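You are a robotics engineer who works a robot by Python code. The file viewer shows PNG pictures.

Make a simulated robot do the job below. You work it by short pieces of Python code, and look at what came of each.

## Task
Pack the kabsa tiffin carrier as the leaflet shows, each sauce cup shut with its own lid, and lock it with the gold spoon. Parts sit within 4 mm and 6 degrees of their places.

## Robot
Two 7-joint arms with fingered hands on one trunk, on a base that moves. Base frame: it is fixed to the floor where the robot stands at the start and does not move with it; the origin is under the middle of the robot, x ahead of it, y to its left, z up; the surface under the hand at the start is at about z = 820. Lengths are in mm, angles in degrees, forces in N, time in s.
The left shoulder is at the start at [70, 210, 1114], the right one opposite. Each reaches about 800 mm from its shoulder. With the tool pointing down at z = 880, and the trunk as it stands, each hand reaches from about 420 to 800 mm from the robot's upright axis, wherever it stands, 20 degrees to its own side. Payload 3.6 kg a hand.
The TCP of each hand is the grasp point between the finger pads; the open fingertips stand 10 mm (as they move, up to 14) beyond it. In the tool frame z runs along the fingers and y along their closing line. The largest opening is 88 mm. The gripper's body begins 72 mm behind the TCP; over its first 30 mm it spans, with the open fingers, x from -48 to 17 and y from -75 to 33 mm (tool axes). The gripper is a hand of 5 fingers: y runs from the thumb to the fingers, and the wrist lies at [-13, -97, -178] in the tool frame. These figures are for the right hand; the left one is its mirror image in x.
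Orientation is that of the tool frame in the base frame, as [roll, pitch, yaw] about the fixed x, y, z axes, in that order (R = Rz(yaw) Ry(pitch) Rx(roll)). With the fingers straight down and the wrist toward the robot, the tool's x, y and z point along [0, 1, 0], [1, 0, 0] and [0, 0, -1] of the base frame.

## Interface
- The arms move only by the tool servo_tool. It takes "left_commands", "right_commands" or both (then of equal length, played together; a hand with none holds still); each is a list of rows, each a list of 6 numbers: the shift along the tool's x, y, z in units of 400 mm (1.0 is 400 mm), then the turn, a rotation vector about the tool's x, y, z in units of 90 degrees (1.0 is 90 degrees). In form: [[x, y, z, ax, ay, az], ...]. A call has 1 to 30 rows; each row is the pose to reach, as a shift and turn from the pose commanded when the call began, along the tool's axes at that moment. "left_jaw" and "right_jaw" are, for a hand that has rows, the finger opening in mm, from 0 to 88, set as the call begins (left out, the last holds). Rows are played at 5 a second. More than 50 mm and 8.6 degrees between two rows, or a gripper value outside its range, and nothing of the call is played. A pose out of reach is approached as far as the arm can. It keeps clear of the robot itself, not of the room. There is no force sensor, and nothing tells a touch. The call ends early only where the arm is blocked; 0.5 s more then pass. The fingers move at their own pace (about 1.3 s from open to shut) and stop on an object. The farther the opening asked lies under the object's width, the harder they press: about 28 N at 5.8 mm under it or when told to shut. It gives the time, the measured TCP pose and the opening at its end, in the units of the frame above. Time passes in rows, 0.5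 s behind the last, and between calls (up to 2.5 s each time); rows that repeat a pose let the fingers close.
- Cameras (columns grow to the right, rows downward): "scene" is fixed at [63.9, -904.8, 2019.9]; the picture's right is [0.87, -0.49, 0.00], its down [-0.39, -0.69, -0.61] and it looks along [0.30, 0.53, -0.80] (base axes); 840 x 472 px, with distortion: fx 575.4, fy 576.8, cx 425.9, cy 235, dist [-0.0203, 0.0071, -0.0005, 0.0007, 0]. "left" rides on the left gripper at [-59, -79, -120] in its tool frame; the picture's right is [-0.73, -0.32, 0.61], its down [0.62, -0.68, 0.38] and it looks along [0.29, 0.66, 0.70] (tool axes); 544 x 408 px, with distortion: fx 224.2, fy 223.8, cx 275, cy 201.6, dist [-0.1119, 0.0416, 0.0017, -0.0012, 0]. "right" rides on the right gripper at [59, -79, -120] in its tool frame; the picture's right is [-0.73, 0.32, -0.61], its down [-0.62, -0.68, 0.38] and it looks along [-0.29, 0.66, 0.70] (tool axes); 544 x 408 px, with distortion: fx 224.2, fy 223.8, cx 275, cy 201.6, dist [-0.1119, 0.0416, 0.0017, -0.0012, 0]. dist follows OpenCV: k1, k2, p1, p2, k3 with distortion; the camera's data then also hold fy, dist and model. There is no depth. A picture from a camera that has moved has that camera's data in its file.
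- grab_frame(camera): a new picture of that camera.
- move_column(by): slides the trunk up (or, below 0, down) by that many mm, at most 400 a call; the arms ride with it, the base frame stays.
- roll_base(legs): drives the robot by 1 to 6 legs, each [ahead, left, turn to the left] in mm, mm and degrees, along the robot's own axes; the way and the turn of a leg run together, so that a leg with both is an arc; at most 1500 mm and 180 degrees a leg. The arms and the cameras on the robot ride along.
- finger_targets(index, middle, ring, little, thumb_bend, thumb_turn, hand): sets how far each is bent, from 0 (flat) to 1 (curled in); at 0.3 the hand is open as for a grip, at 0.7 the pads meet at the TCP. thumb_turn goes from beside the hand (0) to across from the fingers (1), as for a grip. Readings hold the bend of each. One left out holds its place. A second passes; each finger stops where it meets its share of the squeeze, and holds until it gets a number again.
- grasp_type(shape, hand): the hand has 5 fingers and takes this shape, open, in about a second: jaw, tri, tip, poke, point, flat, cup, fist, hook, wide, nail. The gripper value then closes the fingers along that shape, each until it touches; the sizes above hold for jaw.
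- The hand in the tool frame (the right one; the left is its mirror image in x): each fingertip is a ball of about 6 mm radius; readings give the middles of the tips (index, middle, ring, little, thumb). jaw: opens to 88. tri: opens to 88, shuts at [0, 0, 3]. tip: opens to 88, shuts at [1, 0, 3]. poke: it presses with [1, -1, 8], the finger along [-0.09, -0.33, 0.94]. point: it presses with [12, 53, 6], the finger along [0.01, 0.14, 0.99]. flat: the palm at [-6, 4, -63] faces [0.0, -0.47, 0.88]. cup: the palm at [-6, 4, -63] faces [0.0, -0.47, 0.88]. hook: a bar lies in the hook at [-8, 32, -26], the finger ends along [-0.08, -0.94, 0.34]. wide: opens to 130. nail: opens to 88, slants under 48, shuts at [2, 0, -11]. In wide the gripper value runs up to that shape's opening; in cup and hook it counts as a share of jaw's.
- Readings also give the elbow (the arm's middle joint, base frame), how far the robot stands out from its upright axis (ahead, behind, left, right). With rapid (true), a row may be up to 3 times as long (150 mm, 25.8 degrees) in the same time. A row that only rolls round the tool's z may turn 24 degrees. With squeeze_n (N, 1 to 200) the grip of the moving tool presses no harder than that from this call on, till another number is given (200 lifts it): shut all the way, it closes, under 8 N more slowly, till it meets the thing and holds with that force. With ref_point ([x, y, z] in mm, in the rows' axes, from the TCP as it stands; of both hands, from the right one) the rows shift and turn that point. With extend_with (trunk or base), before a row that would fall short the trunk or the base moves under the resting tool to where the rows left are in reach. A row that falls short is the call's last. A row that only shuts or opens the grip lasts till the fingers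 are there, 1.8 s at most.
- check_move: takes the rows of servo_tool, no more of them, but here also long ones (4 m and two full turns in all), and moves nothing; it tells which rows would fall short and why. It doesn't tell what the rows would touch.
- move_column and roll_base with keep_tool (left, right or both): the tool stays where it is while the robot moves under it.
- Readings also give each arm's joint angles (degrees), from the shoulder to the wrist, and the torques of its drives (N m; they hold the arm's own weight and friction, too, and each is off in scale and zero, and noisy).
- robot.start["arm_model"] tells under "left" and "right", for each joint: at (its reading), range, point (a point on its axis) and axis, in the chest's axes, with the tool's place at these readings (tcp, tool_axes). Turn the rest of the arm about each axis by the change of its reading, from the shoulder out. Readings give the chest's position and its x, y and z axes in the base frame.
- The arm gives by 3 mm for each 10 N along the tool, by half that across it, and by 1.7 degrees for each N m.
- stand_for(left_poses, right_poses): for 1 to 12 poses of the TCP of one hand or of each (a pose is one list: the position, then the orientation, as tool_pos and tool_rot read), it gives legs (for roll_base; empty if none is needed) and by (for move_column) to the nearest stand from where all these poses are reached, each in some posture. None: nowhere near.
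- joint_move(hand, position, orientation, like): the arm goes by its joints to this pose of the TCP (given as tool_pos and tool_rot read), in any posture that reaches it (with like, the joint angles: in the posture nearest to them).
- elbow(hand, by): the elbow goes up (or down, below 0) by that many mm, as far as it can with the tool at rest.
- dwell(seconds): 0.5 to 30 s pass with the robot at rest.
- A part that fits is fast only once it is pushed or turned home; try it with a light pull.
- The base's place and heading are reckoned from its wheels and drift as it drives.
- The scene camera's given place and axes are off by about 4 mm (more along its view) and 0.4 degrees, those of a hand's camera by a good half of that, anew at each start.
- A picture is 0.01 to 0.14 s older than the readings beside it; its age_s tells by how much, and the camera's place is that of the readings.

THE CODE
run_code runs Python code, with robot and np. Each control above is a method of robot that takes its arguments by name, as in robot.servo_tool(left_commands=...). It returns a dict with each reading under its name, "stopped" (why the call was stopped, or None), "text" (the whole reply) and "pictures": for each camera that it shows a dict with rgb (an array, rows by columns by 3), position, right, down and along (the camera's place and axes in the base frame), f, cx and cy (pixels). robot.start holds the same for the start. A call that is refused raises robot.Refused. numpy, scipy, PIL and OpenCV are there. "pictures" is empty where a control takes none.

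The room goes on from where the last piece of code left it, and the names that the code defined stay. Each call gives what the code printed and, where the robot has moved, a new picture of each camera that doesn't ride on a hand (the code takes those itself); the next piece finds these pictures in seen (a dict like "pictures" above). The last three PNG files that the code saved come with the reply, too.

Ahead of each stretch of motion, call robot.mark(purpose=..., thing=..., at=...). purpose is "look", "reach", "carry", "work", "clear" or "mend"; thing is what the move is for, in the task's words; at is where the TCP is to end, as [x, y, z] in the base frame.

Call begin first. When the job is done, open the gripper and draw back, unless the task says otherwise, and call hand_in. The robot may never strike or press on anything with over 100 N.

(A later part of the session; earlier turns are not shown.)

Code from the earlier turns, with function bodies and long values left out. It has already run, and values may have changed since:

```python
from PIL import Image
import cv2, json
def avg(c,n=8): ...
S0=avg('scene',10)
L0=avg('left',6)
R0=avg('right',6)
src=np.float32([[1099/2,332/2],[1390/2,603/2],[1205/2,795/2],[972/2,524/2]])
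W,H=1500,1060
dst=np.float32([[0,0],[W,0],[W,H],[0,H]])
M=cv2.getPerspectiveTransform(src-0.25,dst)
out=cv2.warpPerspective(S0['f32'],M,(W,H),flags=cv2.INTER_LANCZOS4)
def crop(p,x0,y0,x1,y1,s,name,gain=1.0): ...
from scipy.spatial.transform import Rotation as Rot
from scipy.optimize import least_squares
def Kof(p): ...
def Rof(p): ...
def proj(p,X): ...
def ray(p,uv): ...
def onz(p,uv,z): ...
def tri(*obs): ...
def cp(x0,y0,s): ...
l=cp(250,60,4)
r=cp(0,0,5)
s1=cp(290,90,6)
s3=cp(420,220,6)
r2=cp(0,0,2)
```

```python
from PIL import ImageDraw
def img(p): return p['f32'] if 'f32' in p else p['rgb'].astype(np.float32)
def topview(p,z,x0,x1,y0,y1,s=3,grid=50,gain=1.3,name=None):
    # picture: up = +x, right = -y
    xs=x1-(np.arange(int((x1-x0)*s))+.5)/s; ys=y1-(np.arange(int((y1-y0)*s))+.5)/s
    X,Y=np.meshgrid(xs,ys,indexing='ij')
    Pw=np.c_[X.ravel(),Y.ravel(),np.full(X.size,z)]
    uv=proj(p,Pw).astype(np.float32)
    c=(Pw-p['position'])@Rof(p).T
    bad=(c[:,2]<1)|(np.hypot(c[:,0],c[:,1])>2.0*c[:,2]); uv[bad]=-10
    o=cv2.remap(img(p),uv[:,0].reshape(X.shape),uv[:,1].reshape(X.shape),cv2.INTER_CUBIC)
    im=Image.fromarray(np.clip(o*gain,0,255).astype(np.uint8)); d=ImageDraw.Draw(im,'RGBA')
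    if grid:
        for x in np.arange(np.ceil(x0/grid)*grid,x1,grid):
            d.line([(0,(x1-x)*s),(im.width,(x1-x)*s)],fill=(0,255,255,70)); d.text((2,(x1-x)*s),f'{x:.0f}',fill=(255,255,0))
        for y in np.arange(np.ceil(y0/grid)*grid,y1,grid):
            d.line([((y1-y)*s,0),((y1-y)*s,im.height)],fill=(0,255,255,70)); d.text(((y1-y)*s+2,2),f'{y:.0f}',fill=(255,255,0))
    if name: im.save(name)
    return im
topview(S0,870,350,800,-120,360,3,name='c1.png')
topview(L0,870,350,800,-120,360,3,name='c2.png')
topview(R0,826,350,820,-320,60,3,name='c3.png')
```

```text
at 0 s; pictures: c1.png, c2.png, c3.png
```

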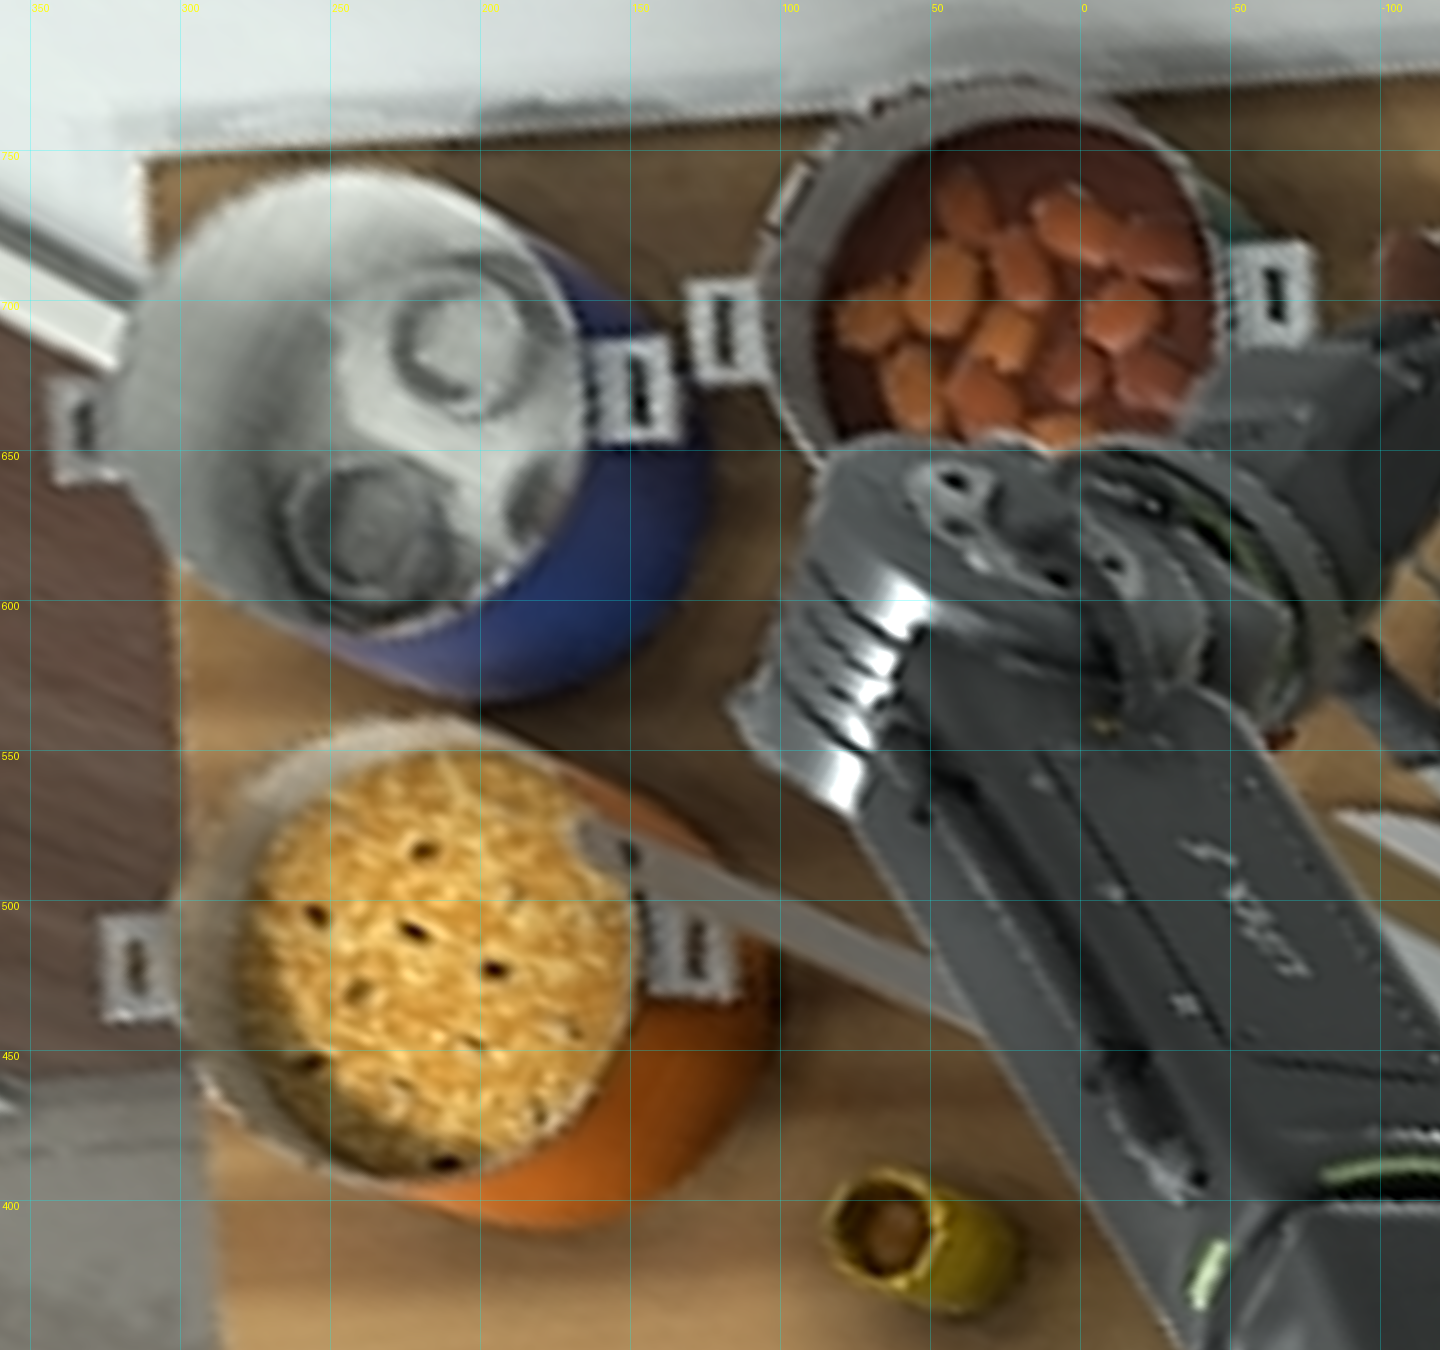

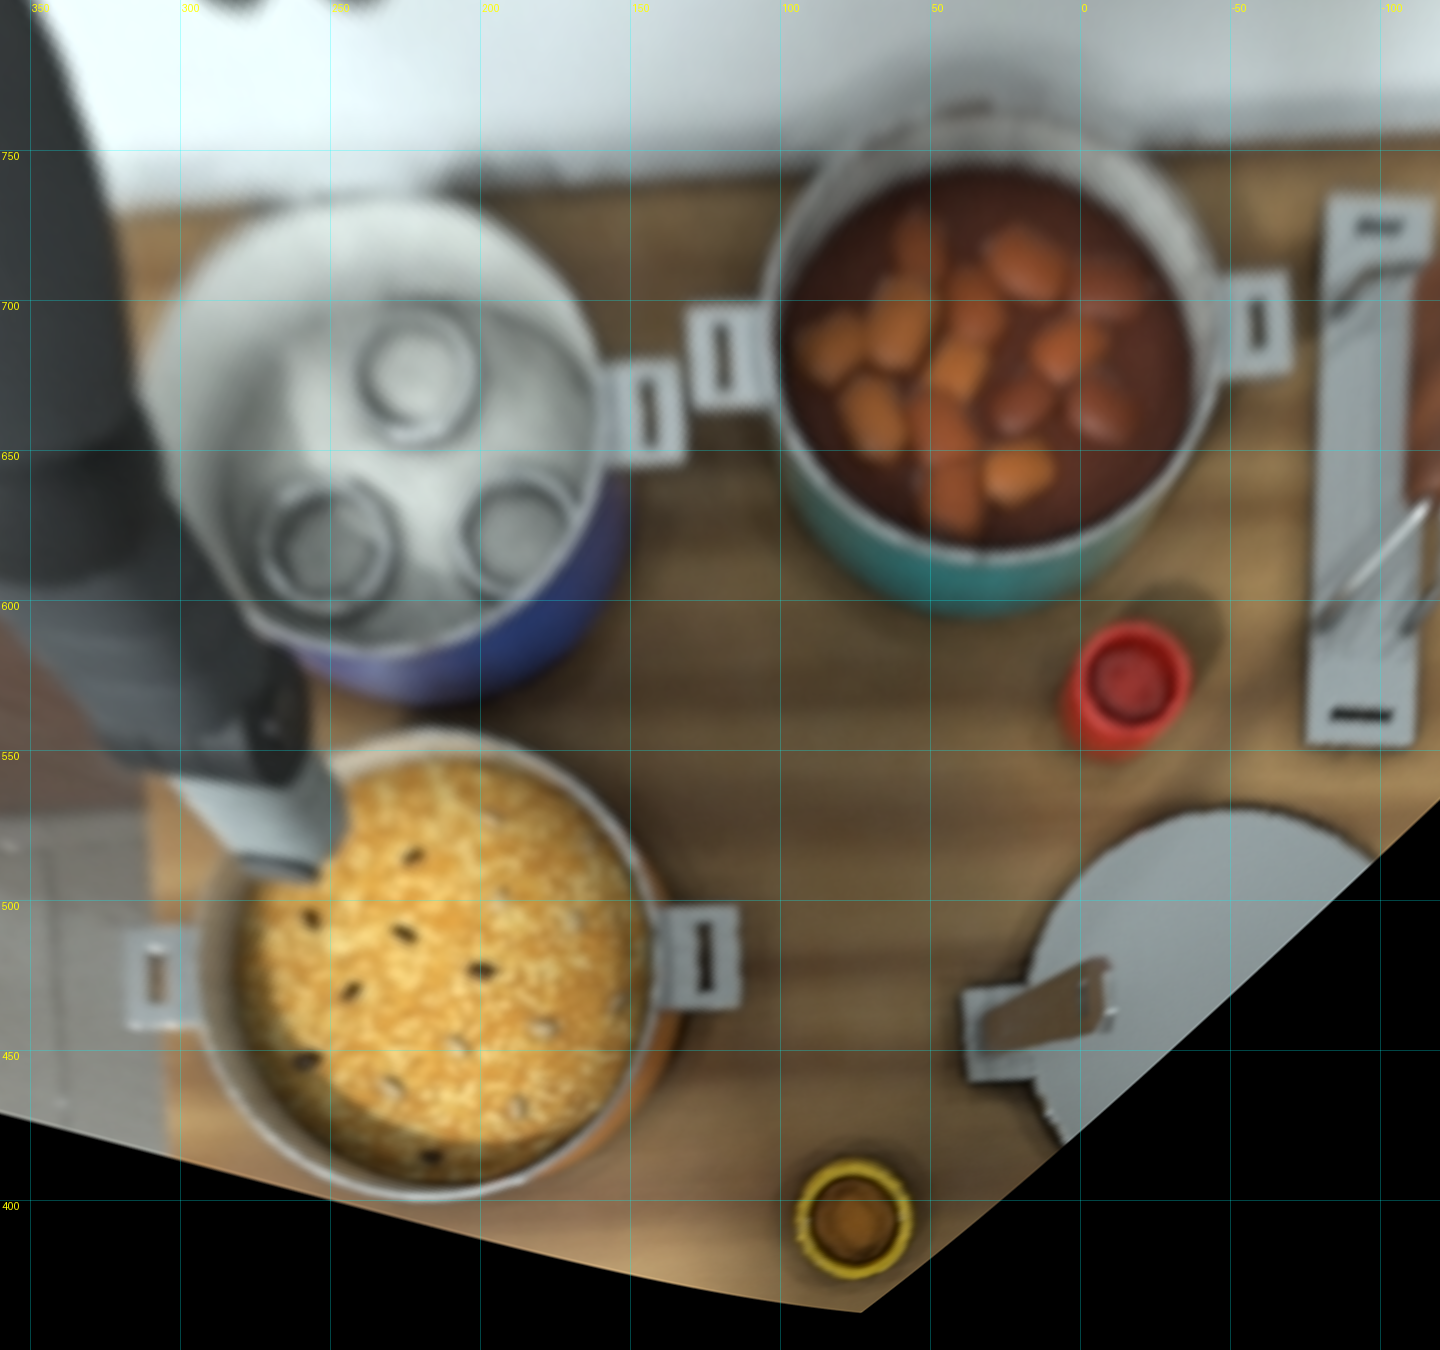

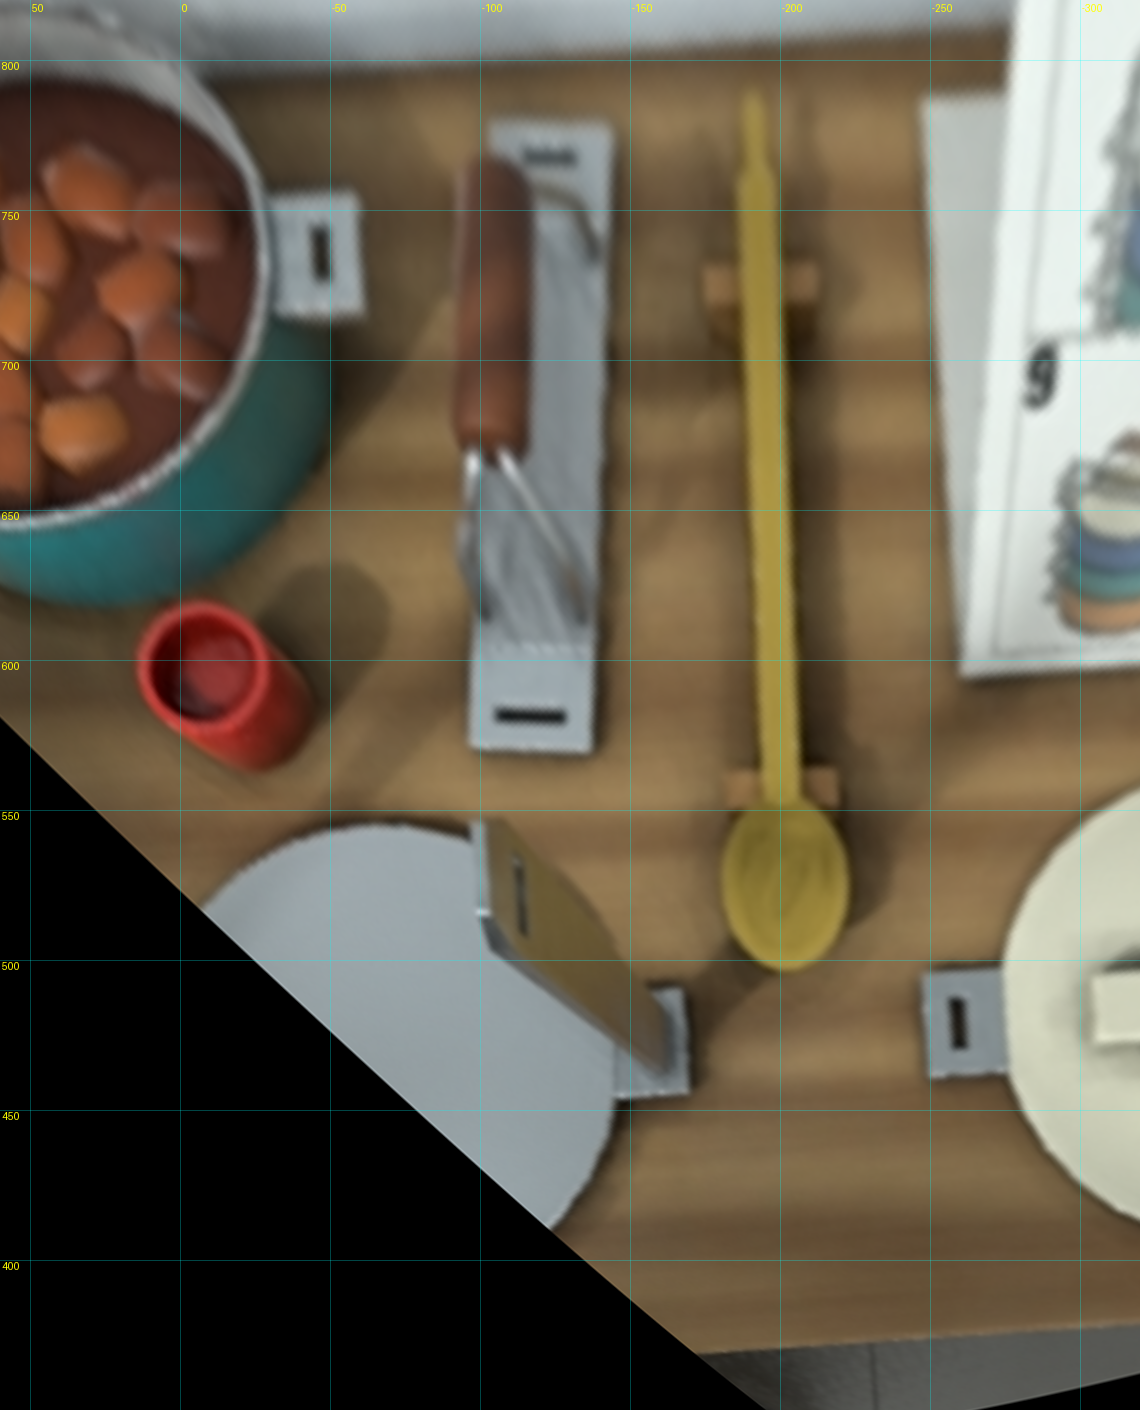

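```python
AM=robot.start['arm_model']
def T_(p,R):
    T=np.eye(4); T[:3,:3]=R; T[:3,3]=p; return T
def pose(r,h): return T_(r[h+'_tool_pos'],Rot.from_euler('xyz',r[h+'_tool_rot'],degrees=True).as_matrix())
def chest(r):
    R=np.array(r['chest axes']).T; U,_,Vt=np.linalg.svd(R); return T_(r['chest position'],U@Vt)
def fk(h,q,C):
    m=AM[h]; T=np.eye(4); pts=[]
    for i in range(7):
        a=np.array(m['axis'][i]); a=a/np.linalg.norm(a); p=np.array(m['point'][i])
        pts.append((C@T@np.r_[p,1])[:3])
        R=Rot.from_rotvec(a*np.radians(q[i]-m['at'][i])).as_matrix()
        T=T@T_(p-R@p,R)
    R0_=np.array(m['tool_axes']).T; U,_,Vt=np.linalg.svd(R0_)
    return C@T@T_(m['tcp'],U@Vt),np.array(pts)
ST=robot.start
for h in ('left','right'):
    T,pts=fk(h,ST[h+'_joint angles'],chest(ST)); print(T[:3,3],pose(ST,h)[:3,3]); print(pts); print((np.linalg.inv(T)@np.c_[pts,np.ones(7)].T).T[4:,:3])
def tw(T,p): return (np.atleast_2d(np.array(p,float))@T[:3,:3].T+T[:3,3])
def show(p,x0,y0,x1,y1,s,name=None,pts=None,lines=None,gain=1.3,ticks=0):
    a=cv2.resize(img(p)[y0:y1,x0:x1],None,fx=s,fy=s,interpolation=cv2.INTER_CUBIC)
    im=Image.fromarray(np.clip(a*gain,0,255).astype(np.uint8)); d=ImageDraw.Draw(im,'RGBA')
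    f=lambda X:(proj(p,X)-[x0,y0]+.5)*s-.5
    if pts is not None:
        for u,v in f(pts): d.ellipse([u-3,v-3,u+3,v+3],outline=(255,0,0))
    for L in (lines or []):
        d.line([tuple(q) for q in f(L)],fill=(255,0,255,200),width=1)
    if name: im.save(name)
    return im
def boxl(a,b):
    c=np.array([[x,y,z] for x in (a[0],b[0]) for y in (a[1],b[1]) for z in (a[2],b[2])],float)
    return [c[[i,j]] for i in range(8) for j in range(i) if bin(i^j).count('1')==1]
TL=pose(ST,'left'); TR=pose(ST,'right')
show(S0,290,0,430,110,9,'c1.png',pts=np.r_[tw(TL,ST['left_fingertips']),tw(TL,[[13,-97,-178],[-59,-79,-120]])],lines=[tw(TL,b) for b in boxl([-17,-75,-102],[48,33,-72])],gain=2.2)
show(S0,380,145,520,255,9,'c2.png',pts=np.r_[tw(TR,ST['right_fingertips']),tw(TR,[[-13,-97,-178],[59,-79,-120]])],lines=[tw(TR,b) for b in boxl([-48,-75,-102],[17,33,-72])],gain=2.2)
show(L0,150,140,350,360,6,'c3.png',pts=tw(TL,ST['left_fingertips']),gain=2)
```

```text
[ 517.6  135.9 1116.7] [ 519.1  135.2 1116.5]
[[  70.2  142.5 1113.5]
 [  70.2  210.4 1113.4]
 [ 126.3  273.1 1150.9]
 [ 275.6  398.2 1246. ]
 [ 337.3  326.7 1270.7]
 [ 420.6  148.6 1294.5]
 [ 453.7  148.6 1250.6]]
[[ 190.7 -180.2 -154.3]
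 [  12.6  -96.8 -177.9]
 [  12.6  -63.8 -134. ]]
[ 495.7 -273.6 1076.5] [ 497.5 -274.2 1076.5]
[[  70.2 -142.2 1113.5]
 [  70.2 -210.2 1113.4]
 [  87.5 -282.8 1167.2]
 [ 155.6 -444.4 1294.6]
 [ 245.1 -405.3 1292.6]
 [ 398.5 -286.3 1254.2]
 [ 431.7 -286.3 1210.3]]
[[-131.5 -250.5 -216.4]
 [ -12.6  -96.9 -177.8]
 [ -12.6  -63.8 -133.8]]
at 0 s; pictures: c1.png, c2.png, c3.png
```

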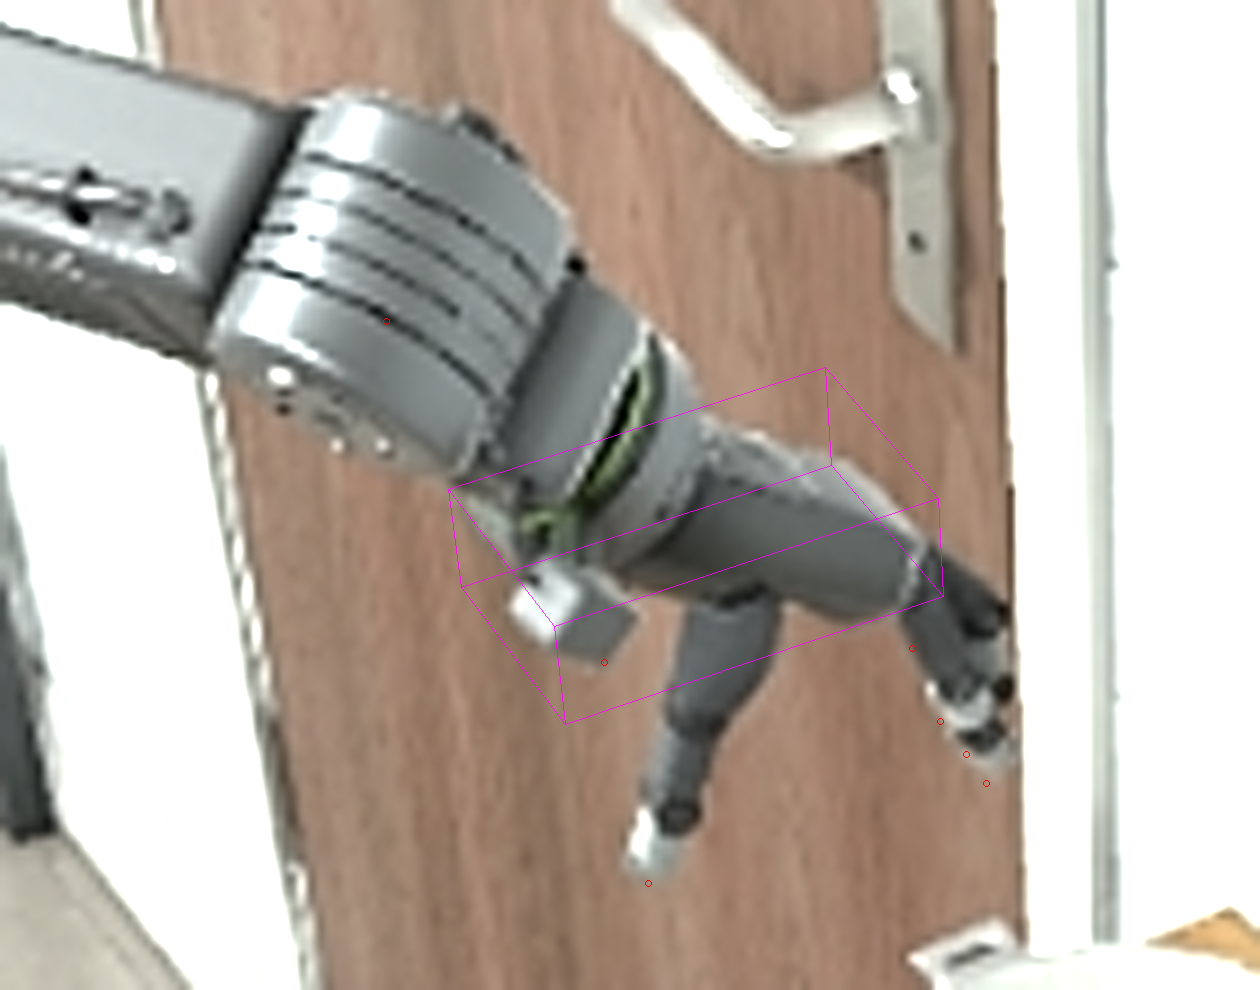

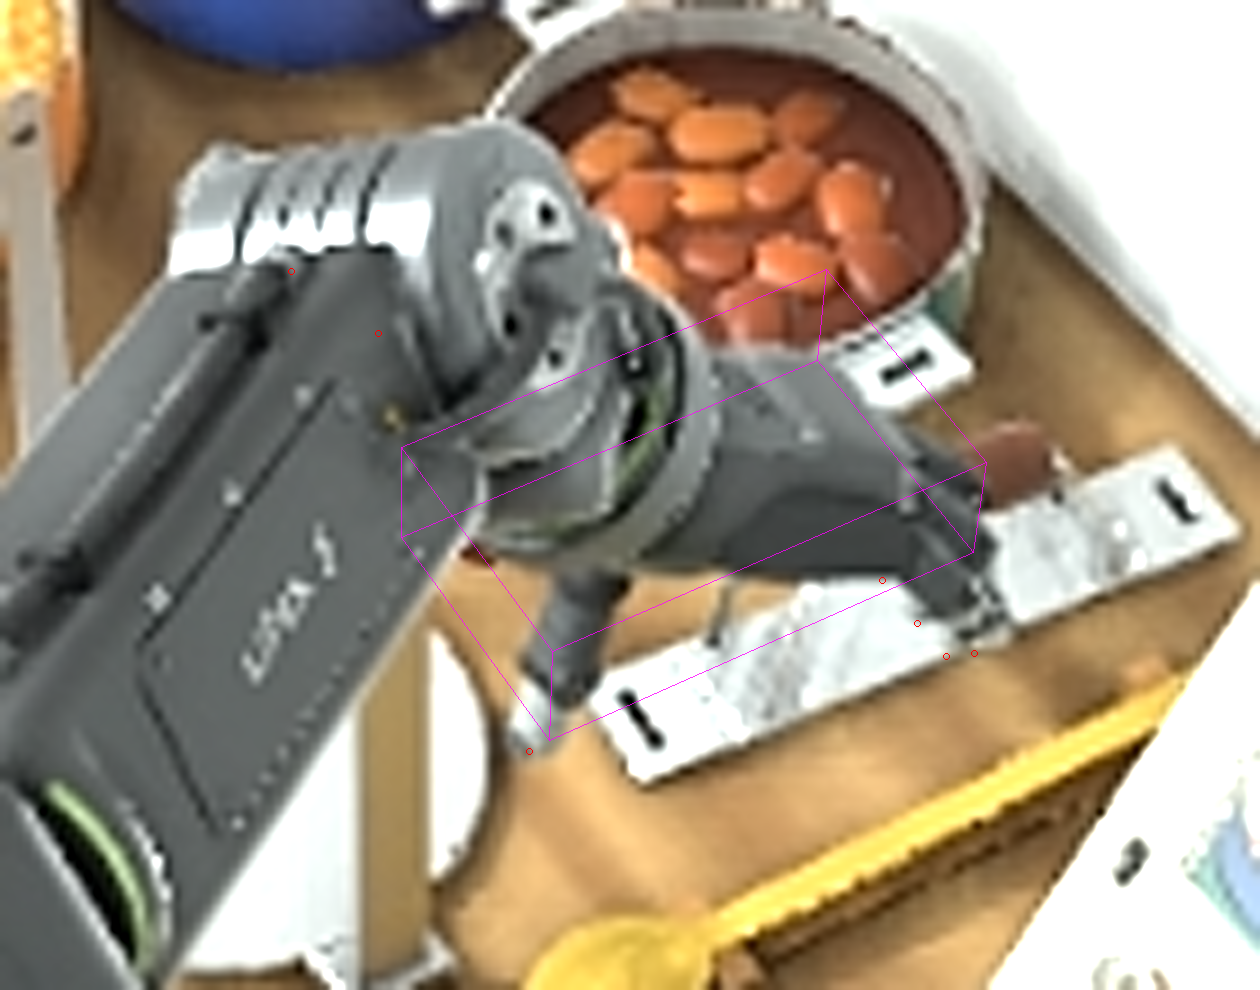

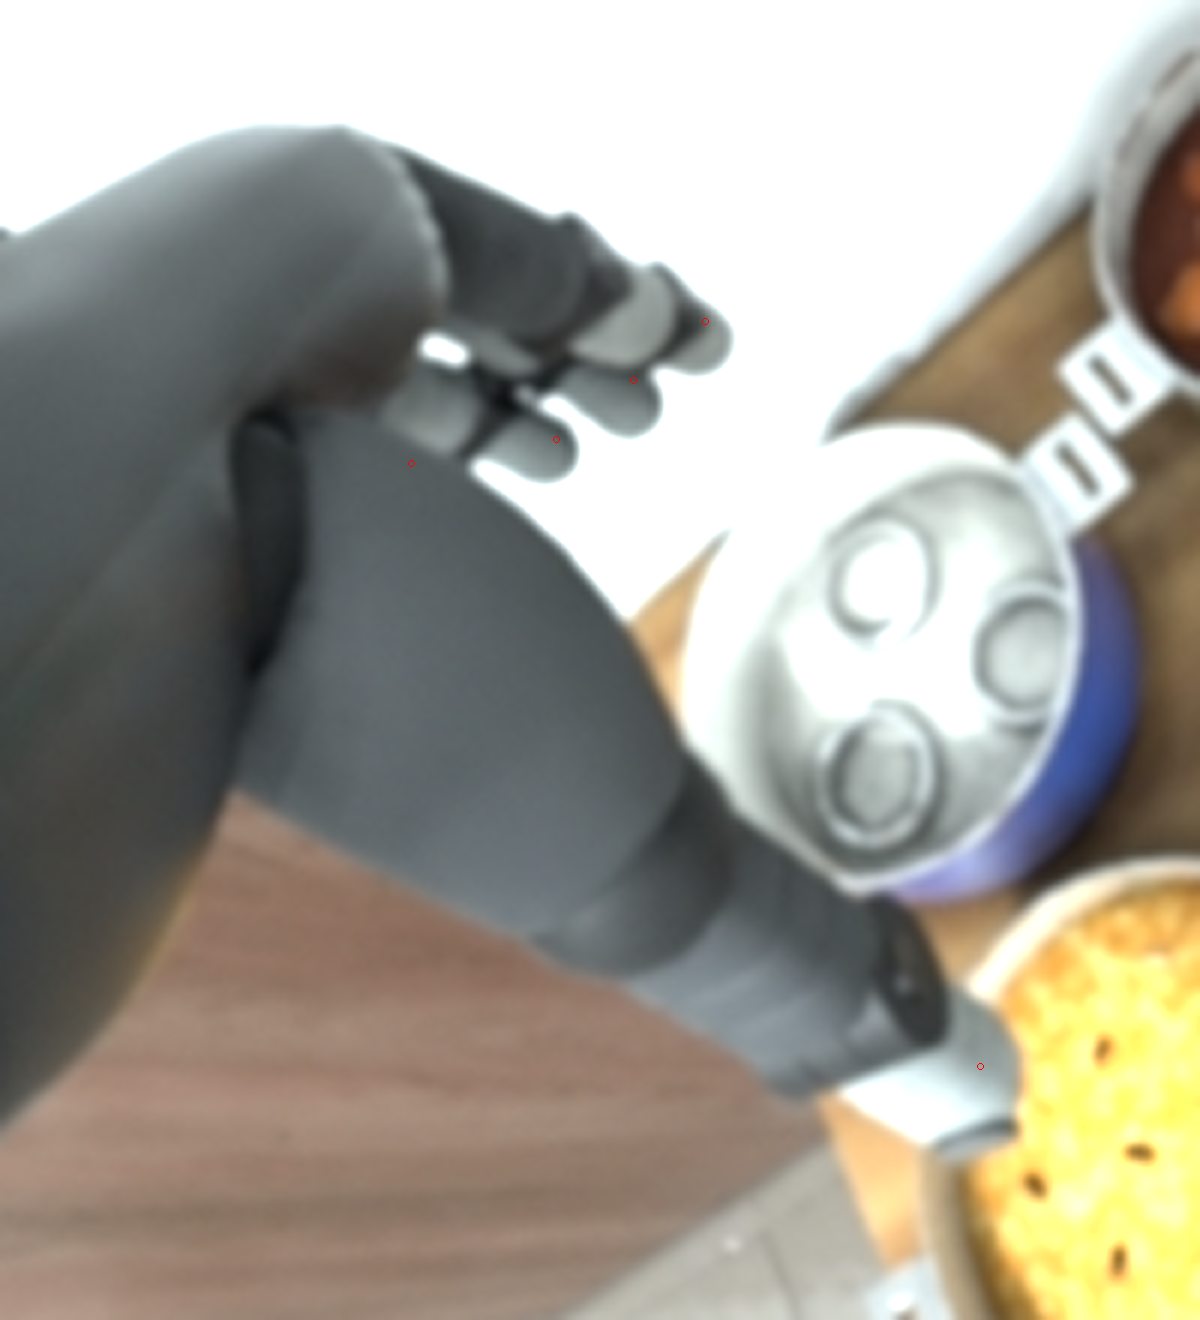

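```python
from scipy.spatial.transform import Slerp
CMD={'left':pose(ST,'left'),'right':pose(ST,'right')}
LAST={'r':ST}
R0T=np.array([[0,1,0],[1,0,0],[0,0,-1.]]).T
def Rz(a): return Rot.from_euler('z',a,degrees=True).as_matrix()
def Rx(a): return Rot.from_euler('x',a,degrees=True).as_matrix()
def Ry(a): return Rot.from_euler('y',a,degrees=True).as_matrix()
def ori(h,yaw=0,out=0,back=0):
    # out: wrist leans to the hand's own side; back: wrist leans to the thumb's side
    s=1 if h=='right' else -1
    return Rz(yaw)@Ry(-back)@Rx(s*out)@R0T
def lerpT(A,B,t):
    rv=Rot.from_matrix(A[:3,:3].T@B[:3,:3]).as_rotvec()
    return T_(A[:3,3]*(1-t)+B[:3,3]*t,A[:3,:3]@Rot.from_rotvec(rv*t).as_matrix())
def dT(A,B):
    return max(np.linalg.norm(A[:3,3]-B[:3,3]),5.8*np.degrees(Rot.from_matrix(A[:3,:3].T@B[:3,:3]).magnitude()))
def plan(W,v=40,blend=40,ramp=2.0,start=None):
    start=start or CMD
    hs=list(W); P={h:[start[h]]+list(W[h]) for h in hs}; n=len(P[hs[0]])
    L=[max(max(dT(P[h][i],P[h][i+1]) for h in hs),1e-6) for i in range(n-1)]
    bl=blend if hasattr(blend,'__len__') else [blend]*n
    D={h:[P[h][0]] for h in hs}
    for i in range(n-1):
        a=0 if i==0 else min(.5,bl[i-1]/L[i]); b=0 if i==n-2 else min(.5,bl[i]/L[i])
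        for h in hs:
            for t in np.linspace(a,1-b,21)[1:]: D[h].append(lerpT(P[h][i],P[h][i+1],t))
            if i<n-2:
                c=min(.5,bl[i]/L[i+1]); A=lerpT(P[h][i],P[h][i+1],1-b); C=lerpT(P[h][i+1],P[h][i+2],c); B=P[h][i+1]
                for t in np.linspace(0,1,13)[1:]: D[h].append(lerpT(lerpT(A,B,t),lerpT(B,C,t),t))
    m=len(D[hs[0]]); s=np.r_[0,np.cumsum([max(dT(D[h][i],D[h][i+1]) for h in hs)+1e-9 for i in range(m-1)])]
    N=max(1,int(np.ceil(s[-1]/v)))
    while True:
        k=np.arange(N)+.5; w=np.minimum(1,np.minimum(k,N-k)/max(ramp,1e-6)); w=w/w.sum()*s[-1]
        if w.max()<=v+1e-6: break
        N+=1
    out={h:[] for h in hs}
    for x in np.cumsum(w):
        j=min(m-2,max(0,np.searchsorted(s,x)-1)); t=min(1,(x-s[j])/(s[j+1]-s[j]))
        for h in hs: out[h].append(lerpT(D[h][j],D[h][j+1],t))
    for h in hs: out[h][-1]=P[h][-1]
    return out
def rows(h,Ts):
    o=[]
    for T in Ts:
        D=np.linalg.inv(CMD[h])@T
        o.append([float(x) for x in np.r_[D[:3,3]/400,np.degrees(Rot.from_matrix(D[:3,:3]).as_rotvec())/90]])
    return o
def rep(r,hs=('left','right')):
    print('t',r['time'],'stopped',r['stopped'],'chest',r['chest position'])
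    for h in hs:
        T=pose(r,h); e=T[:3,3]-CMD[h][:3,3]; er=np.degrees(Rot.from_matrix(T[:3,:3]@CMD[h][:3,:3].T).as_rotvec())
        print(' ',h,T[:3,3],'err',e,np.round(er,2).tolist(),'gap',r[h+'_finger_gap'],'q',np.round(r[h+'_joint angles']).tolist())
def play(TS,jaw={},quiet=False,**kw):
    hs=list(TS); N=len(TS[hs[0]])
    for i in range(0,N,30):
        a={h+'_commands':rows(h,TS[h][i:i+30]) for h in hs}
        if i==0: a.update({h+'_jaw':float(j) for h,j in jaw.items()})
        r=robot.servo_tool(**a,**kw); LAST['r']=r
        if r['stopped']:
            print('STOPPED',r['text']); 
            for h in hs: CMD[h]=pose(r,h)
            raise RuntimeError('stopped')
        for h in hs: CMD[h]=TS[h][i:i+30][-1].copy()
    if not quiet: rep(r,hs)
    return r
def go(W,v=40,blend=40,ramp=2.0,jaw={},**kw): return play(plan(W,v,blend,ramp),jaw,**kw)
def chk(W):
    r=robot.check_move(**{h+'_commands':rows(h,W[h]) for h in W}); print(r['text'])
def sh(T,d): 
    T=T.copy(); T[:3,3]+=d; return T
def earposes(c,yaw,z,outl=20,outr=20,rad=95,back=0):
    u=Rz(yaw)@[0,1,0]
    return {'left':T_(np.r_[c,z]+rad*u,ori('left',yaw,outl,back)),'right':T_(np.r_[c,z]-rad*u,ori('right',yaw,outr,back))}
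print(ori('right',0,20), ori('left',0,20,10))
E=lambda *a,**k:earposes(*a,**k)
seq=[E([477,216],2.5,1060),E([477,216],2.5,940),E([477,216],2.5,870),E([477,216],2.5,1080),E([462,-65],4,1080),E([462,-65],4,875),E([462,-65],4,1060),E([690,29],3.5,1000),E([690,29],3.5,870),E([690,29],3.5,1050),E([660,236],3.5,1000),E([660,236],3.5,870),E([660,236],3.5,1050)]
chk({h:[e[h] for e in seq[:6]] for h in ('left','right')})
chk({h:[e[h] for e in seq[7:]] for h in ('left','right')})
```

```text
[[ 0.   1.   0. ]
 [ 0.9  0.   0.3]
 [ 0.3  0.  -0.9]] [[ 0.1  1.   0.2]
 [ 0.9  0.  -0.3]
 [-0.3  0.2 -0.9]]
right hand would fall short: row 1, 2, 3, 4, 5 (row 1: joint 1, 2 at its end (1 is at the shoulder); short by 134.0 mm and 7.0 degrees; another posture of the arm reaches the last pose; with extend_with the robot looks for a place from which the rows are in reach)
left fingertips at the last pose, as now bent (base frame): [[505.0, 29.0, 875.0], [505.0, 41.0, 869.0], [504.0, 56.0, 867.0], [501.0, 73.0, 878.0], [406.0, 27.0, 874.0]]
right fingertips at the last pose, as now bent (base frame): [[517.0, -151.0, 875.0], [519.0, -163.0, 869.0], [520.0, -178.0, 867.0], [519.0, -195.0, 878.0], [419.0, -163.0, 874.0]]
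right hand would fall short: row 1, 2, 3, 4, 5, 6 (row 1: joint 1, 2 at its end (1 is at the shoulder); short by 69.0 mm and 4.0 degrees; another posture of the arm reaches the last pose; with extend_with the robot looks for a place from which the rows are in reach)
left fingertips at the last pose, as now bent (base frame): [[703.0, 329.0, 1050.0], [704.0, 342.0, 1045.0], [703.0, 356.0, 1043.0], [700.0, 374.0, 1053.0], [604.0, 328.0, 1049.0]]
right fingertips at the last pose, as now bent (base frame): [[714.0, 150.0, 1051.0], [715.0, 137.0, 1045.0], [716.0, 123.0, 1043.0], [715.0, 105.0, 1054.0], [615.0, 139.0, 1050.0]]
at 0 s; pictures: scene
```

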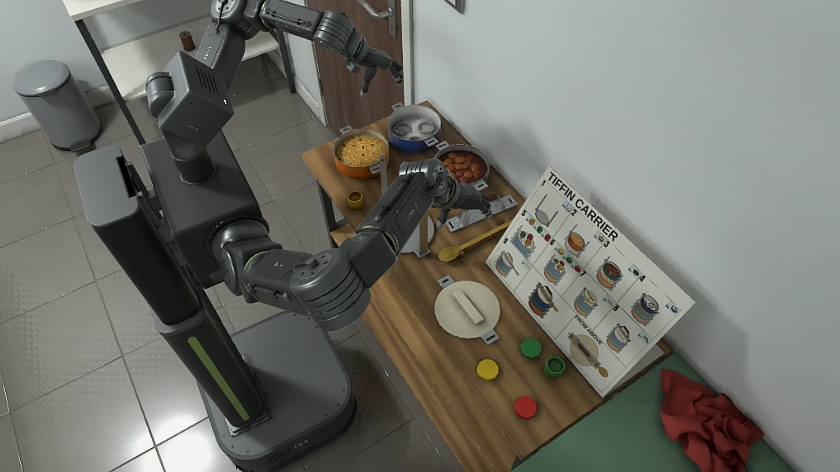

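```python
def ik(h,T,C,q0,wq=0.02,elb=None):
    rg=np.array(AM[h]['range'])
    def f(q):
        F,pts=fk(h,q,C)
        e=np.r_[F[:3,3]-T[:3,3],300*Rot.from_matrix(F[:3,:3]@T[:3,:3].T).as_rotvec(),wq*(q-q0)]
        if elb is not None: e=np.r_[e,0.05*(pts[3,2]-elb)]
        return e
    s=least_squares(f,np.clip(q0,rg[:,0]+.01,rg[:,1]-.01),bounds=(rg[:,0],rg[:,1]),xtol=1e-6,ftol=1e-6,max_nfev=60)
    return s.x,np.linalg.norm(s.fun[:6])
def margin(h,q):
    rg=np.array(AM[h]['range']); return np.minimum(q-rg[:,0],rg[:,1]-q).min()
C0=chest(ST)
def scan(h,T,C,q0,zs=(900,950,1000,1050,1100,1150,1200,1250,1300)):
    q=np.array(q0,float)
    for z in zs[::-1]:
        q1,e=ik(h,T,C,q,wq=0.002,elb=z)
        if e<2: q=q1
        print(z,np.round(q1).tolist(),'err %.1f marg %.0f'%(e,margin(h,q1)),fk(h,q1,C)[1][3])
for k in (0,2,4,5,12):
    print('--- right',k,seq[k]['right'][:3,3]); scan('right',seq[k]['right'],C0,[120,40,-90,100,85,-60,0],zs=(1000,1100,1150,1200,1250))
for k in (0,2,4,5,12):
    print('--- left',k,seq[k]['left'][:3,3]); scan('left',seq[k]['left'],C0,ST['left_joint angles'],zs=(1000,1100,1150,1200,1250))
```

```text
--- right 0 [ 481.1  121.1 1060. ]
1250 [117.0, 12.0, -99.0, 102.0, 76.0, -64.0, 103.0] err 0.0 marg 17 [ 344.4 -243.9 1250. ]
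1200 [106.0, 12.0, -87.0, 102.0, 69.0, -75.0, 99.0] err 0.0 marg 6 [ 363.7 -246.6 1200. ]
1150 [100.0, 12.0, -81.0, 102.0, 65.0, -81.0, 97.0] err 0.1 marg 0 [ 370.9 -243.5 1171.9]
1100 [100.0, 12.0, -81.0, 102.0, 65.0, -81.0, 97.0] err 0.3 marg 0 [ 371.  -243.6 1171.6]
1000 [100.0, 12.0, -81.0, 102.0, 65.0, -81.0, 97.0] err 0.7 marg 0 [ 371.1 -243.8 1170.9]
--- right 2 [481.1 121.1 870. ]
1250 [121.0, -8.0, -137.0, 104.0, 50.0, -35.0, 147.0] err 0.0 marg 10 [ 338.9 -145.9 1249.8]
1200 [109.0, 2.0, -125.0, 104.0, 50.0, -48.0, 132.0] err 0.0 marg 22 [ 365.5 -194.9 1200. ]
1150 [99.0, 7.0, -114.0, 104.0, 47.0, -57.0, 121.0] err 0.0 marg 24 [ 375.9 -223.6 1150. ]
1100 [89.0, 11.0, -103.0, 104.0, 43.0, -65.0, 112.0] err 0.0 marg 16 [ 376.6 -240.4 1100. ]
1000 [67.0, 12.0, -81.0, 104.0, 33.0, -79.0, 94.0] err 0.0 marg 2 [ 354.6 -244.7 1000. ]
--- right 4 [ 468.6 -159.8 1080. ]
1250 [145.0, 59.0, -129.0, 124.0, 95.0, -50.0, 66.0] err 0.0 marg 18 [ 186.3 -460.9 1250. ]
1200 [125.0, 64.0, -104.0, 124.0, 90.0, -61.0, 67.0] err 0.0 marg 20 [ 206.2 -472.8 1200. ]
1150 [101.0, 64.0, -76.0, 124.0, 84.0, -72.0, 66.0] err 0.0 marg 9 [ 227.2 -472.8 1150. ]
1100 [84.0, 60.0, -56.0, 124.0, 80.0, -81.0, 65.0] err 0.0 marg 0 [ 243.9 -464.7 1112.1]
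1000 [84.0, 60.0, -56.0, 124.0, 80.0, -81.0, 65.0] err 0.5 marg 0 [ 243.9 -464.7 1111.5]
--- right 5 [ 468.6 -159.8  875. ]
1250 [124.0, 52.0, -147.0, 127.0, 38.0, -30.0, 108.0] err 0.1 marg 0 [ 249.9 -443.5 1204.1]
1200 [123.0, 53.0, -146.0, 127.0, 39.0, -31.0, 106.0] err 0.0 marg 1 [ 248.6 -446.  1200. ]
1150 [109.0, 61.0, -128.0, 127.0, 46.0, -39.0, 91.0] err 0.0 marg 17 [ 234.2 -468.5 1150. ]
1100 [87.0, 66.0, -103.0, 127.0, 49.0, -47.0, 80.0] err 0.0 marg 17 [ 220.9 -478.6 1100. ]
1000 [42.0, 61.0, -50.0, 127.0, 49.0, -63.0, 63.0] err 0.0 marg 17 [ 197.3 -466.9 1000.1]
--- right 12 [ 665.8  141.2 1050. ]
1250 [120.0, -18.0, -147.0, 41.0, 152.0, -39.0, 43.0] err 0.1 marg 0 [ 330.6  -99.1 1235.2]
1200 [109.0, -10.0, -110.0, 41.0, 104.0, -51.0, 56.0] err 0.0 marg 13 [ 355.4 -132.  1200.1]
1150 [96.0, -9.0, -75.0, 41.0, 68.0, -65.0, 54.0] err 0.0 marg 14 [ 366.7 -134.6 1150.1]
1100 [83.0, -18.0, -33.0, 41.0, 27.0, -77.0, 43.0] err 0.0 marg 4 [ 357.5  -99.5 1100.2]
1000 [80.0, -23.0, -19.0, 41.0, 13.0, -79.0, 37.0] err 0.6 marg 0 [ 349.3  -81.7 1090.5]
--- left 0 [ 472.9  310.9 1060. ]
1250 [162.0, 80.0, -147.0, 117.0, 97.0, -58.0, 43.0] err 0.3 marg 0 [ 115.7  509.2 1173.7]
1200 [162.0, 80.0, -147.0, 117.0, 97.0, -58.0, 43.0] err 0.1 marg 0 [ 115.6  509.3 1173.3]
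1150 [139.0, 83.0, -121.0, 117.0, 94.0, -63.0, 44.0] err 0.0 marg 18 [ 122.3  511.9 1150.1]
1100 [61.0, 80.0, -36.0, 117.0, 88.0, -74.0, 44.0] err 0.0 marg 7 [ 141.5  509.9 1100.2]
1000 [46.0, 74.0, -18.0, 117.0, 84.0, -81.0, 44.0] err 0.3 marg 0 [ 156.2  503.1 1069.5]
--- left 2 [472.9 310.9 870. ]
1250 [128.0, 82.0, -147.0, 118.0, 69.0, -31.0, 55.0] err 0.3 marg 0 [ 131.4  512.  1130.6]
1200 [128.0, 82.0, -147.0, 119.0, 69.0, -31.0, 55.0] err 0.2 marg 0 [ 131.2  512.  1130.4]
1150 [128.0, 82.0, -147.0, 119.0, 69.0, -31.0, 55.0] err 0.1 marg 0 [ 131.   512.1 1130.3]
1100 [77.0, 85.0, -92.0, 119.0, 69.0, -37.0, 51.0] err 0.0 marg 25 [ 122.   513.9 1100.5]
1000 [3.0, 68.0, -6.0, 118.0, 65.0, -57.0, 39.0] err 0.0 marg 24 [ 105.9  494.7 1000. ]
--- left 4 [ 455.4   29.8 1080. ]
1250 [123.0, 39.0, -99.0, 124.0, 79.0, -68.0, 102.0] err 0.0 marg 13 [ 287.8  380.6 1250. ]
1200 [109.0, 39.0, -84.0, 124.0, 74.0, -80.0, 99.0] err 0.0 marg 1 [ 311.2  381.9 1200. ]
1150 [107.0, 39.0, -82.0, 124.0, 74.0, -81.0, 99.0] err 0.2 marg 0 [ 313.9  381.4 1193.3]
1100 [107.0, 39.0, -82.0, 124.0, 74.0, -81.0, 99.0] err 0.4 marg 0 [ 313.9  381.5 1192.9]
1000 [107.0, 39.0, -82.0, 124.0, 74.0, -81.0, 99.0] err 0.8 marg 0 [ 314.   381.7 1192.3]
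--- left 5 [455.4  29.8 875. ]
1250 [122.0, 20.0, -141.0, 128.0, 35.0, -46.0, 148.0] err 0.0 marg 6 [ 332.9  296.2 1249.9]
1200 [112.0, 29.0, -129.0, 128.0, 38.0, -54.0, 134.0] err 0.0 marg 16 [ 336.8  338.6 1200. ]
1150 [101.0, 35.0, -117.0, 128.0, 38.0, -62.0, 123.0] err 0.0 marg 16 [ 334.2  365.2 1150. ]
1100 [89.0, 39.0, -104.0, 128.0, 38.0, -68.0, 114.0] err 0.0 marg 13 [ 327.   380.3 1100. ]
1000 [62.0, 39.0, -76.0, 128.0, 33.0, -81.0, 96.0] err 0.0 marg 0 [ 300.5  380.9 1000. ]
--- left 12 [ 654.2  330.8 1050. ]
1250 [131.0, 43.0, -147.0, 68.0, 141.0, -40.0, 9.0] err 0.0 marg 0 [ 262.9  408.9 1249.2]
1200 [118.0, 52.0, -119.0, 68.0, 115.0, -50.0, 20.0] err 0.0 marg 28 [ 263.1  434.7 1200.1]
1150 [100.0, 54.0, -87.0, 68.0, 96.0, -61.0, 24.0] err 0.0 marg 20 [ 270.6  441.6 1150.1]
1100 [82.0, 50.0, -55.0, 68.0, 79.0, -73.0, 24.0] err 0.0 marg 8 [ 285.1  430.9 1100.1]
1000 [74.0, 45.0, -37.0, 68.0, 68.0, -81.0, 21.0] err 0.3 marg 0 [ 297.1  414.7 1071.5]
at 0 s; pictures: none, as the robot has not moved
```

```python
Tt=E([477,216],2.5,1090,outr=16)['right']
qt,e=ik('right',Tt,C0,[117,12,-99,102,76,-64,103],wq=0.002,elb=1260); print(qt,e)
q0=np.array(ST['right_joint angles'])
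for t in np.linspace(0,1,11):
    F,pts=fk('right',q0+(qt-q0)*t,C0); print(round(t,1),F[:3,3],'z',np.round(F[:3,2],2).tolist(),'elbow',pts[3],'wrist',pts[5])
```

```text
[118.9   9.7 -94.9  97.5  81.  -70.7  96.4] 2.2605176290360756e-05
0.0 [ 495.7 -273.6 1076.5] z [0.0, -0.0, -1.0] elbow [ 155.6 -444.4 1294.6] wrist [ 398.5 -286.3 1254.2]
0.1 [ 489.4 -346.3 1088.5] z [0.09, 0.19, -0.98] elbow [ 108.4 -482.6 1252.3] wrist [ 377.2 -366.7 1256.2]
0.2 [ 485.3 -383.  1075.2] z [0.16, 0.38, -0.91] elbow [  86.2 -507.2 1193.8] wrist [ 363.4 -421.7 1232.6]
0.3 [ 495.  -378.2 1051.3] z [0.2, 0.57, -0.8] elbow [  93.5 -516.9 1132.1] wrist [ 369.3 -443.2 1196.6]
0.4 [ 517.6 -333.5 1034.1] z [0.17, 0.72, -0.67] elbow [ 128.4 -511.  1081. ] wrist [ 396.  -428.3 1165.9]
0.5 [ 541.9 -257.  1034.1] z [0.08, 0.81, -0.58] elbow [ 183.1 -490.2 1051.9] wrist [ 433.7 -379.1 1154.6]
0.6 [ 554.1 -161.8 1050.6] z [-0.04, 0.84, -0.54] elbow [ 245.6 -455.8 1051.3] wrist [ 466.2 -302.5 1167.4]
0.7 [ 546.6  -63.5 1073.6] z [-0.16, 0.79, -0.59] elbow [ 302.2 -410.1 1079.5] wrist [ 478.9 -208.9 1197.8]
0.8 [ 522.8   23.1 1090.2] z [-0.21, 0.68, -0.7] elbow [ 341.3 -355.7 1130.8] wrist [ 465.3 -110.5 1231.6]
0.9 [ 495.7   86.5 1093.9] z [-0.17, 0.5, -0.85] elbow [ 354.8 -295.7 1195. ] wrist [ 430.2  -19.2 1254.2]
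1.0 [ 481.1  121.1 1090. ] z [-0.01, 0.28, -0.96] elbow [ 340.3 -233.1 1260. ] wrist [ 387.    55.8 1257.4]
at 0 s; pictures: none, as the robot has not moved
```

```python
V=[]
def snap(cams=('left','right'),n=4,tag=''):
    o={}
    for c in cams:
        p=avg(c,n); p['cam']=c; p['tag']=tag; p['rd']=LAST['r']; p['id']=len(V); V.append(p); o[c]=p
    return o
for p,c in ((S0,'scene'),(L0,'left'),(R0,'right')):
    p['cam']=c; p['tag']='start'; p['rd']=ST; p['id']=len(V); V.append(p)
pre=E([477,216],2.5,960)
robot.mark(purpose='reach',thing='orange rice tin',at=[473,311,870])
r=robot.grasp_type(shape='tip',hand='left'); print(r['left_fingertips'],r['left_bend'])
r=go({'left':[pre['left']]},jaw={'left':58}); print(r['left_fingertips'],r['left_bend'])
robot.mark(purpose='reach',thing='orange rice tin',at=[481,121,870])
r=robot.grasp_type(shape='tip',hand='right')
r=robot.joint_move(hand='right',position=Tt[:3,3].tolist(),orientation=Rot.from_matrix(Tt[:3,:3]).as_euler('xyz',degrees=True).tolist(),like=[float(x) for x in qt])
CMD['right']=Tt.copy(); LAST['r']=r; rep(r); print(r['text'])
A=snap(('left','right','scene'),tag='pre1')
show(A['left'],0,0,544,408,2.5,'c1.png',pts=tw(pose(r,'left'),r['left_fingertips']))
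show(A['right'],0,0,544,408,2.5,'c2.png',pts=tw(pose(r,'right'),r['right_fingertips']))
```

```text
[[-0.9, 48.9, 2.1], [7.4, -2.6, -35.1], [20.5, -5.2, -41.7], [31.1, -7.0, -47.3], [0.2, -50.5, 0.7]] [0.3, 0.9, 0.92, 0.92, 0.33, 0.97]
t 3.5 stopped None chest [1.4, 1.1, 1115.9]
  left [473.7 310.3 959. ] err [ 0.8 -0.6 -1. ] [0.1, 0.0, -0.2] gap 61.2 q [112.0, 87.0, -111.0, 121.0, 82.0, -50.0, 46.0]
[[0.2, 34.5, 4.3], [7.3, -3.1, -40.1], [20.8, -5.4, -45.8], [31.6, -7.4, -52.0], [0.3, -36.0, 2.5]] [0.43, 0.93, 0.95, 0.96, 0.42, 0.99]
t 9.1 stopped None chest [3.0, 1.3, 1113.5]
  left [473.9 311.1 960.1] err [1.  0.2 0.1] [-0.09, -0.19, -0.23] gap 61.2 q [112.0, 87.0, -111.0, 121.0, 82.0, -50.0, 46.0]
  right [ 481.3  121.  1089.7] err [ 0.2 -0.1 -0.3] [-0.11, 0.19, 0.05] gap 83.1 q [121.0, 10.0, -97.0, 98.0, 83.0, -69.0, 97.0]
time: 9.1
left_tool_pos: [473.9, 311.1, 960.1]
left_tool_rot: [179.8, 20.1, 92.2]
left_finger_gap: 61.2
left_shape: tip
left_bend: [0.43, 0.93, 0.95, 0.96, 0.42, 0.99]
left_fingertips: [[0.2, 34.5, 4.3], [7.3, -3.1, -40.1], [20.8, -5.4, -45.8], [31.6, -7.4, -52.0], [0.3, -36.0, 2.5]]
left_joint angles: [112.5, 87.3, -111.2, 120.9, 81.7, -50.0, 46.0]
left_joint torques: [4.4, -3.11, 8.89, 0.95, 0.21, 0.59, 0.18]
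left_elbow: [111.7, 513.2, 1121.7]
right_tool_pos: [481.3, 121.0, 1089.7]
right_tool_rot: [-179.8, -15.9, 92.5]
right_finger_gap: 83.1
right_shape: tip
right_bend: [0.31, 0.93, 0.95, 0.96, 0.3, 0.97]
right_fingertips: [[-0.3, 48.9, 2.0], [-7.7, -3.0, -39.2], [-20.9, -6.1, -45.7], [-30.0, -7.0, -52.3], [0.2, -50.4, 0.5]]
right_joint angles: [121.4, 9.7, -97.1, 98.2, 82.9, -68.7, 96.9]
right_joint torques: [9.42, 1.65, 4.61, -2.72, -0.29, 0.27, 0.05]
right_elbow: [333.0, -233.7, 1272.9]
trunk travel left (down, up): [-650.0, 290.0]
robot x, y, heading: [3.3, -2.2, -0.1]
stands out: [537.0, 267.0, 582.0, 285.0]
chest position: [3.0, 1.3, 1113.5]
chest axes: [[1.0, 0.0, -0.0023], [0.0, 1.0, -0.0015], [0.0023, 0.0015, 1.0]]
at 9 s; pictures: scene, c1.png, c2.png
```

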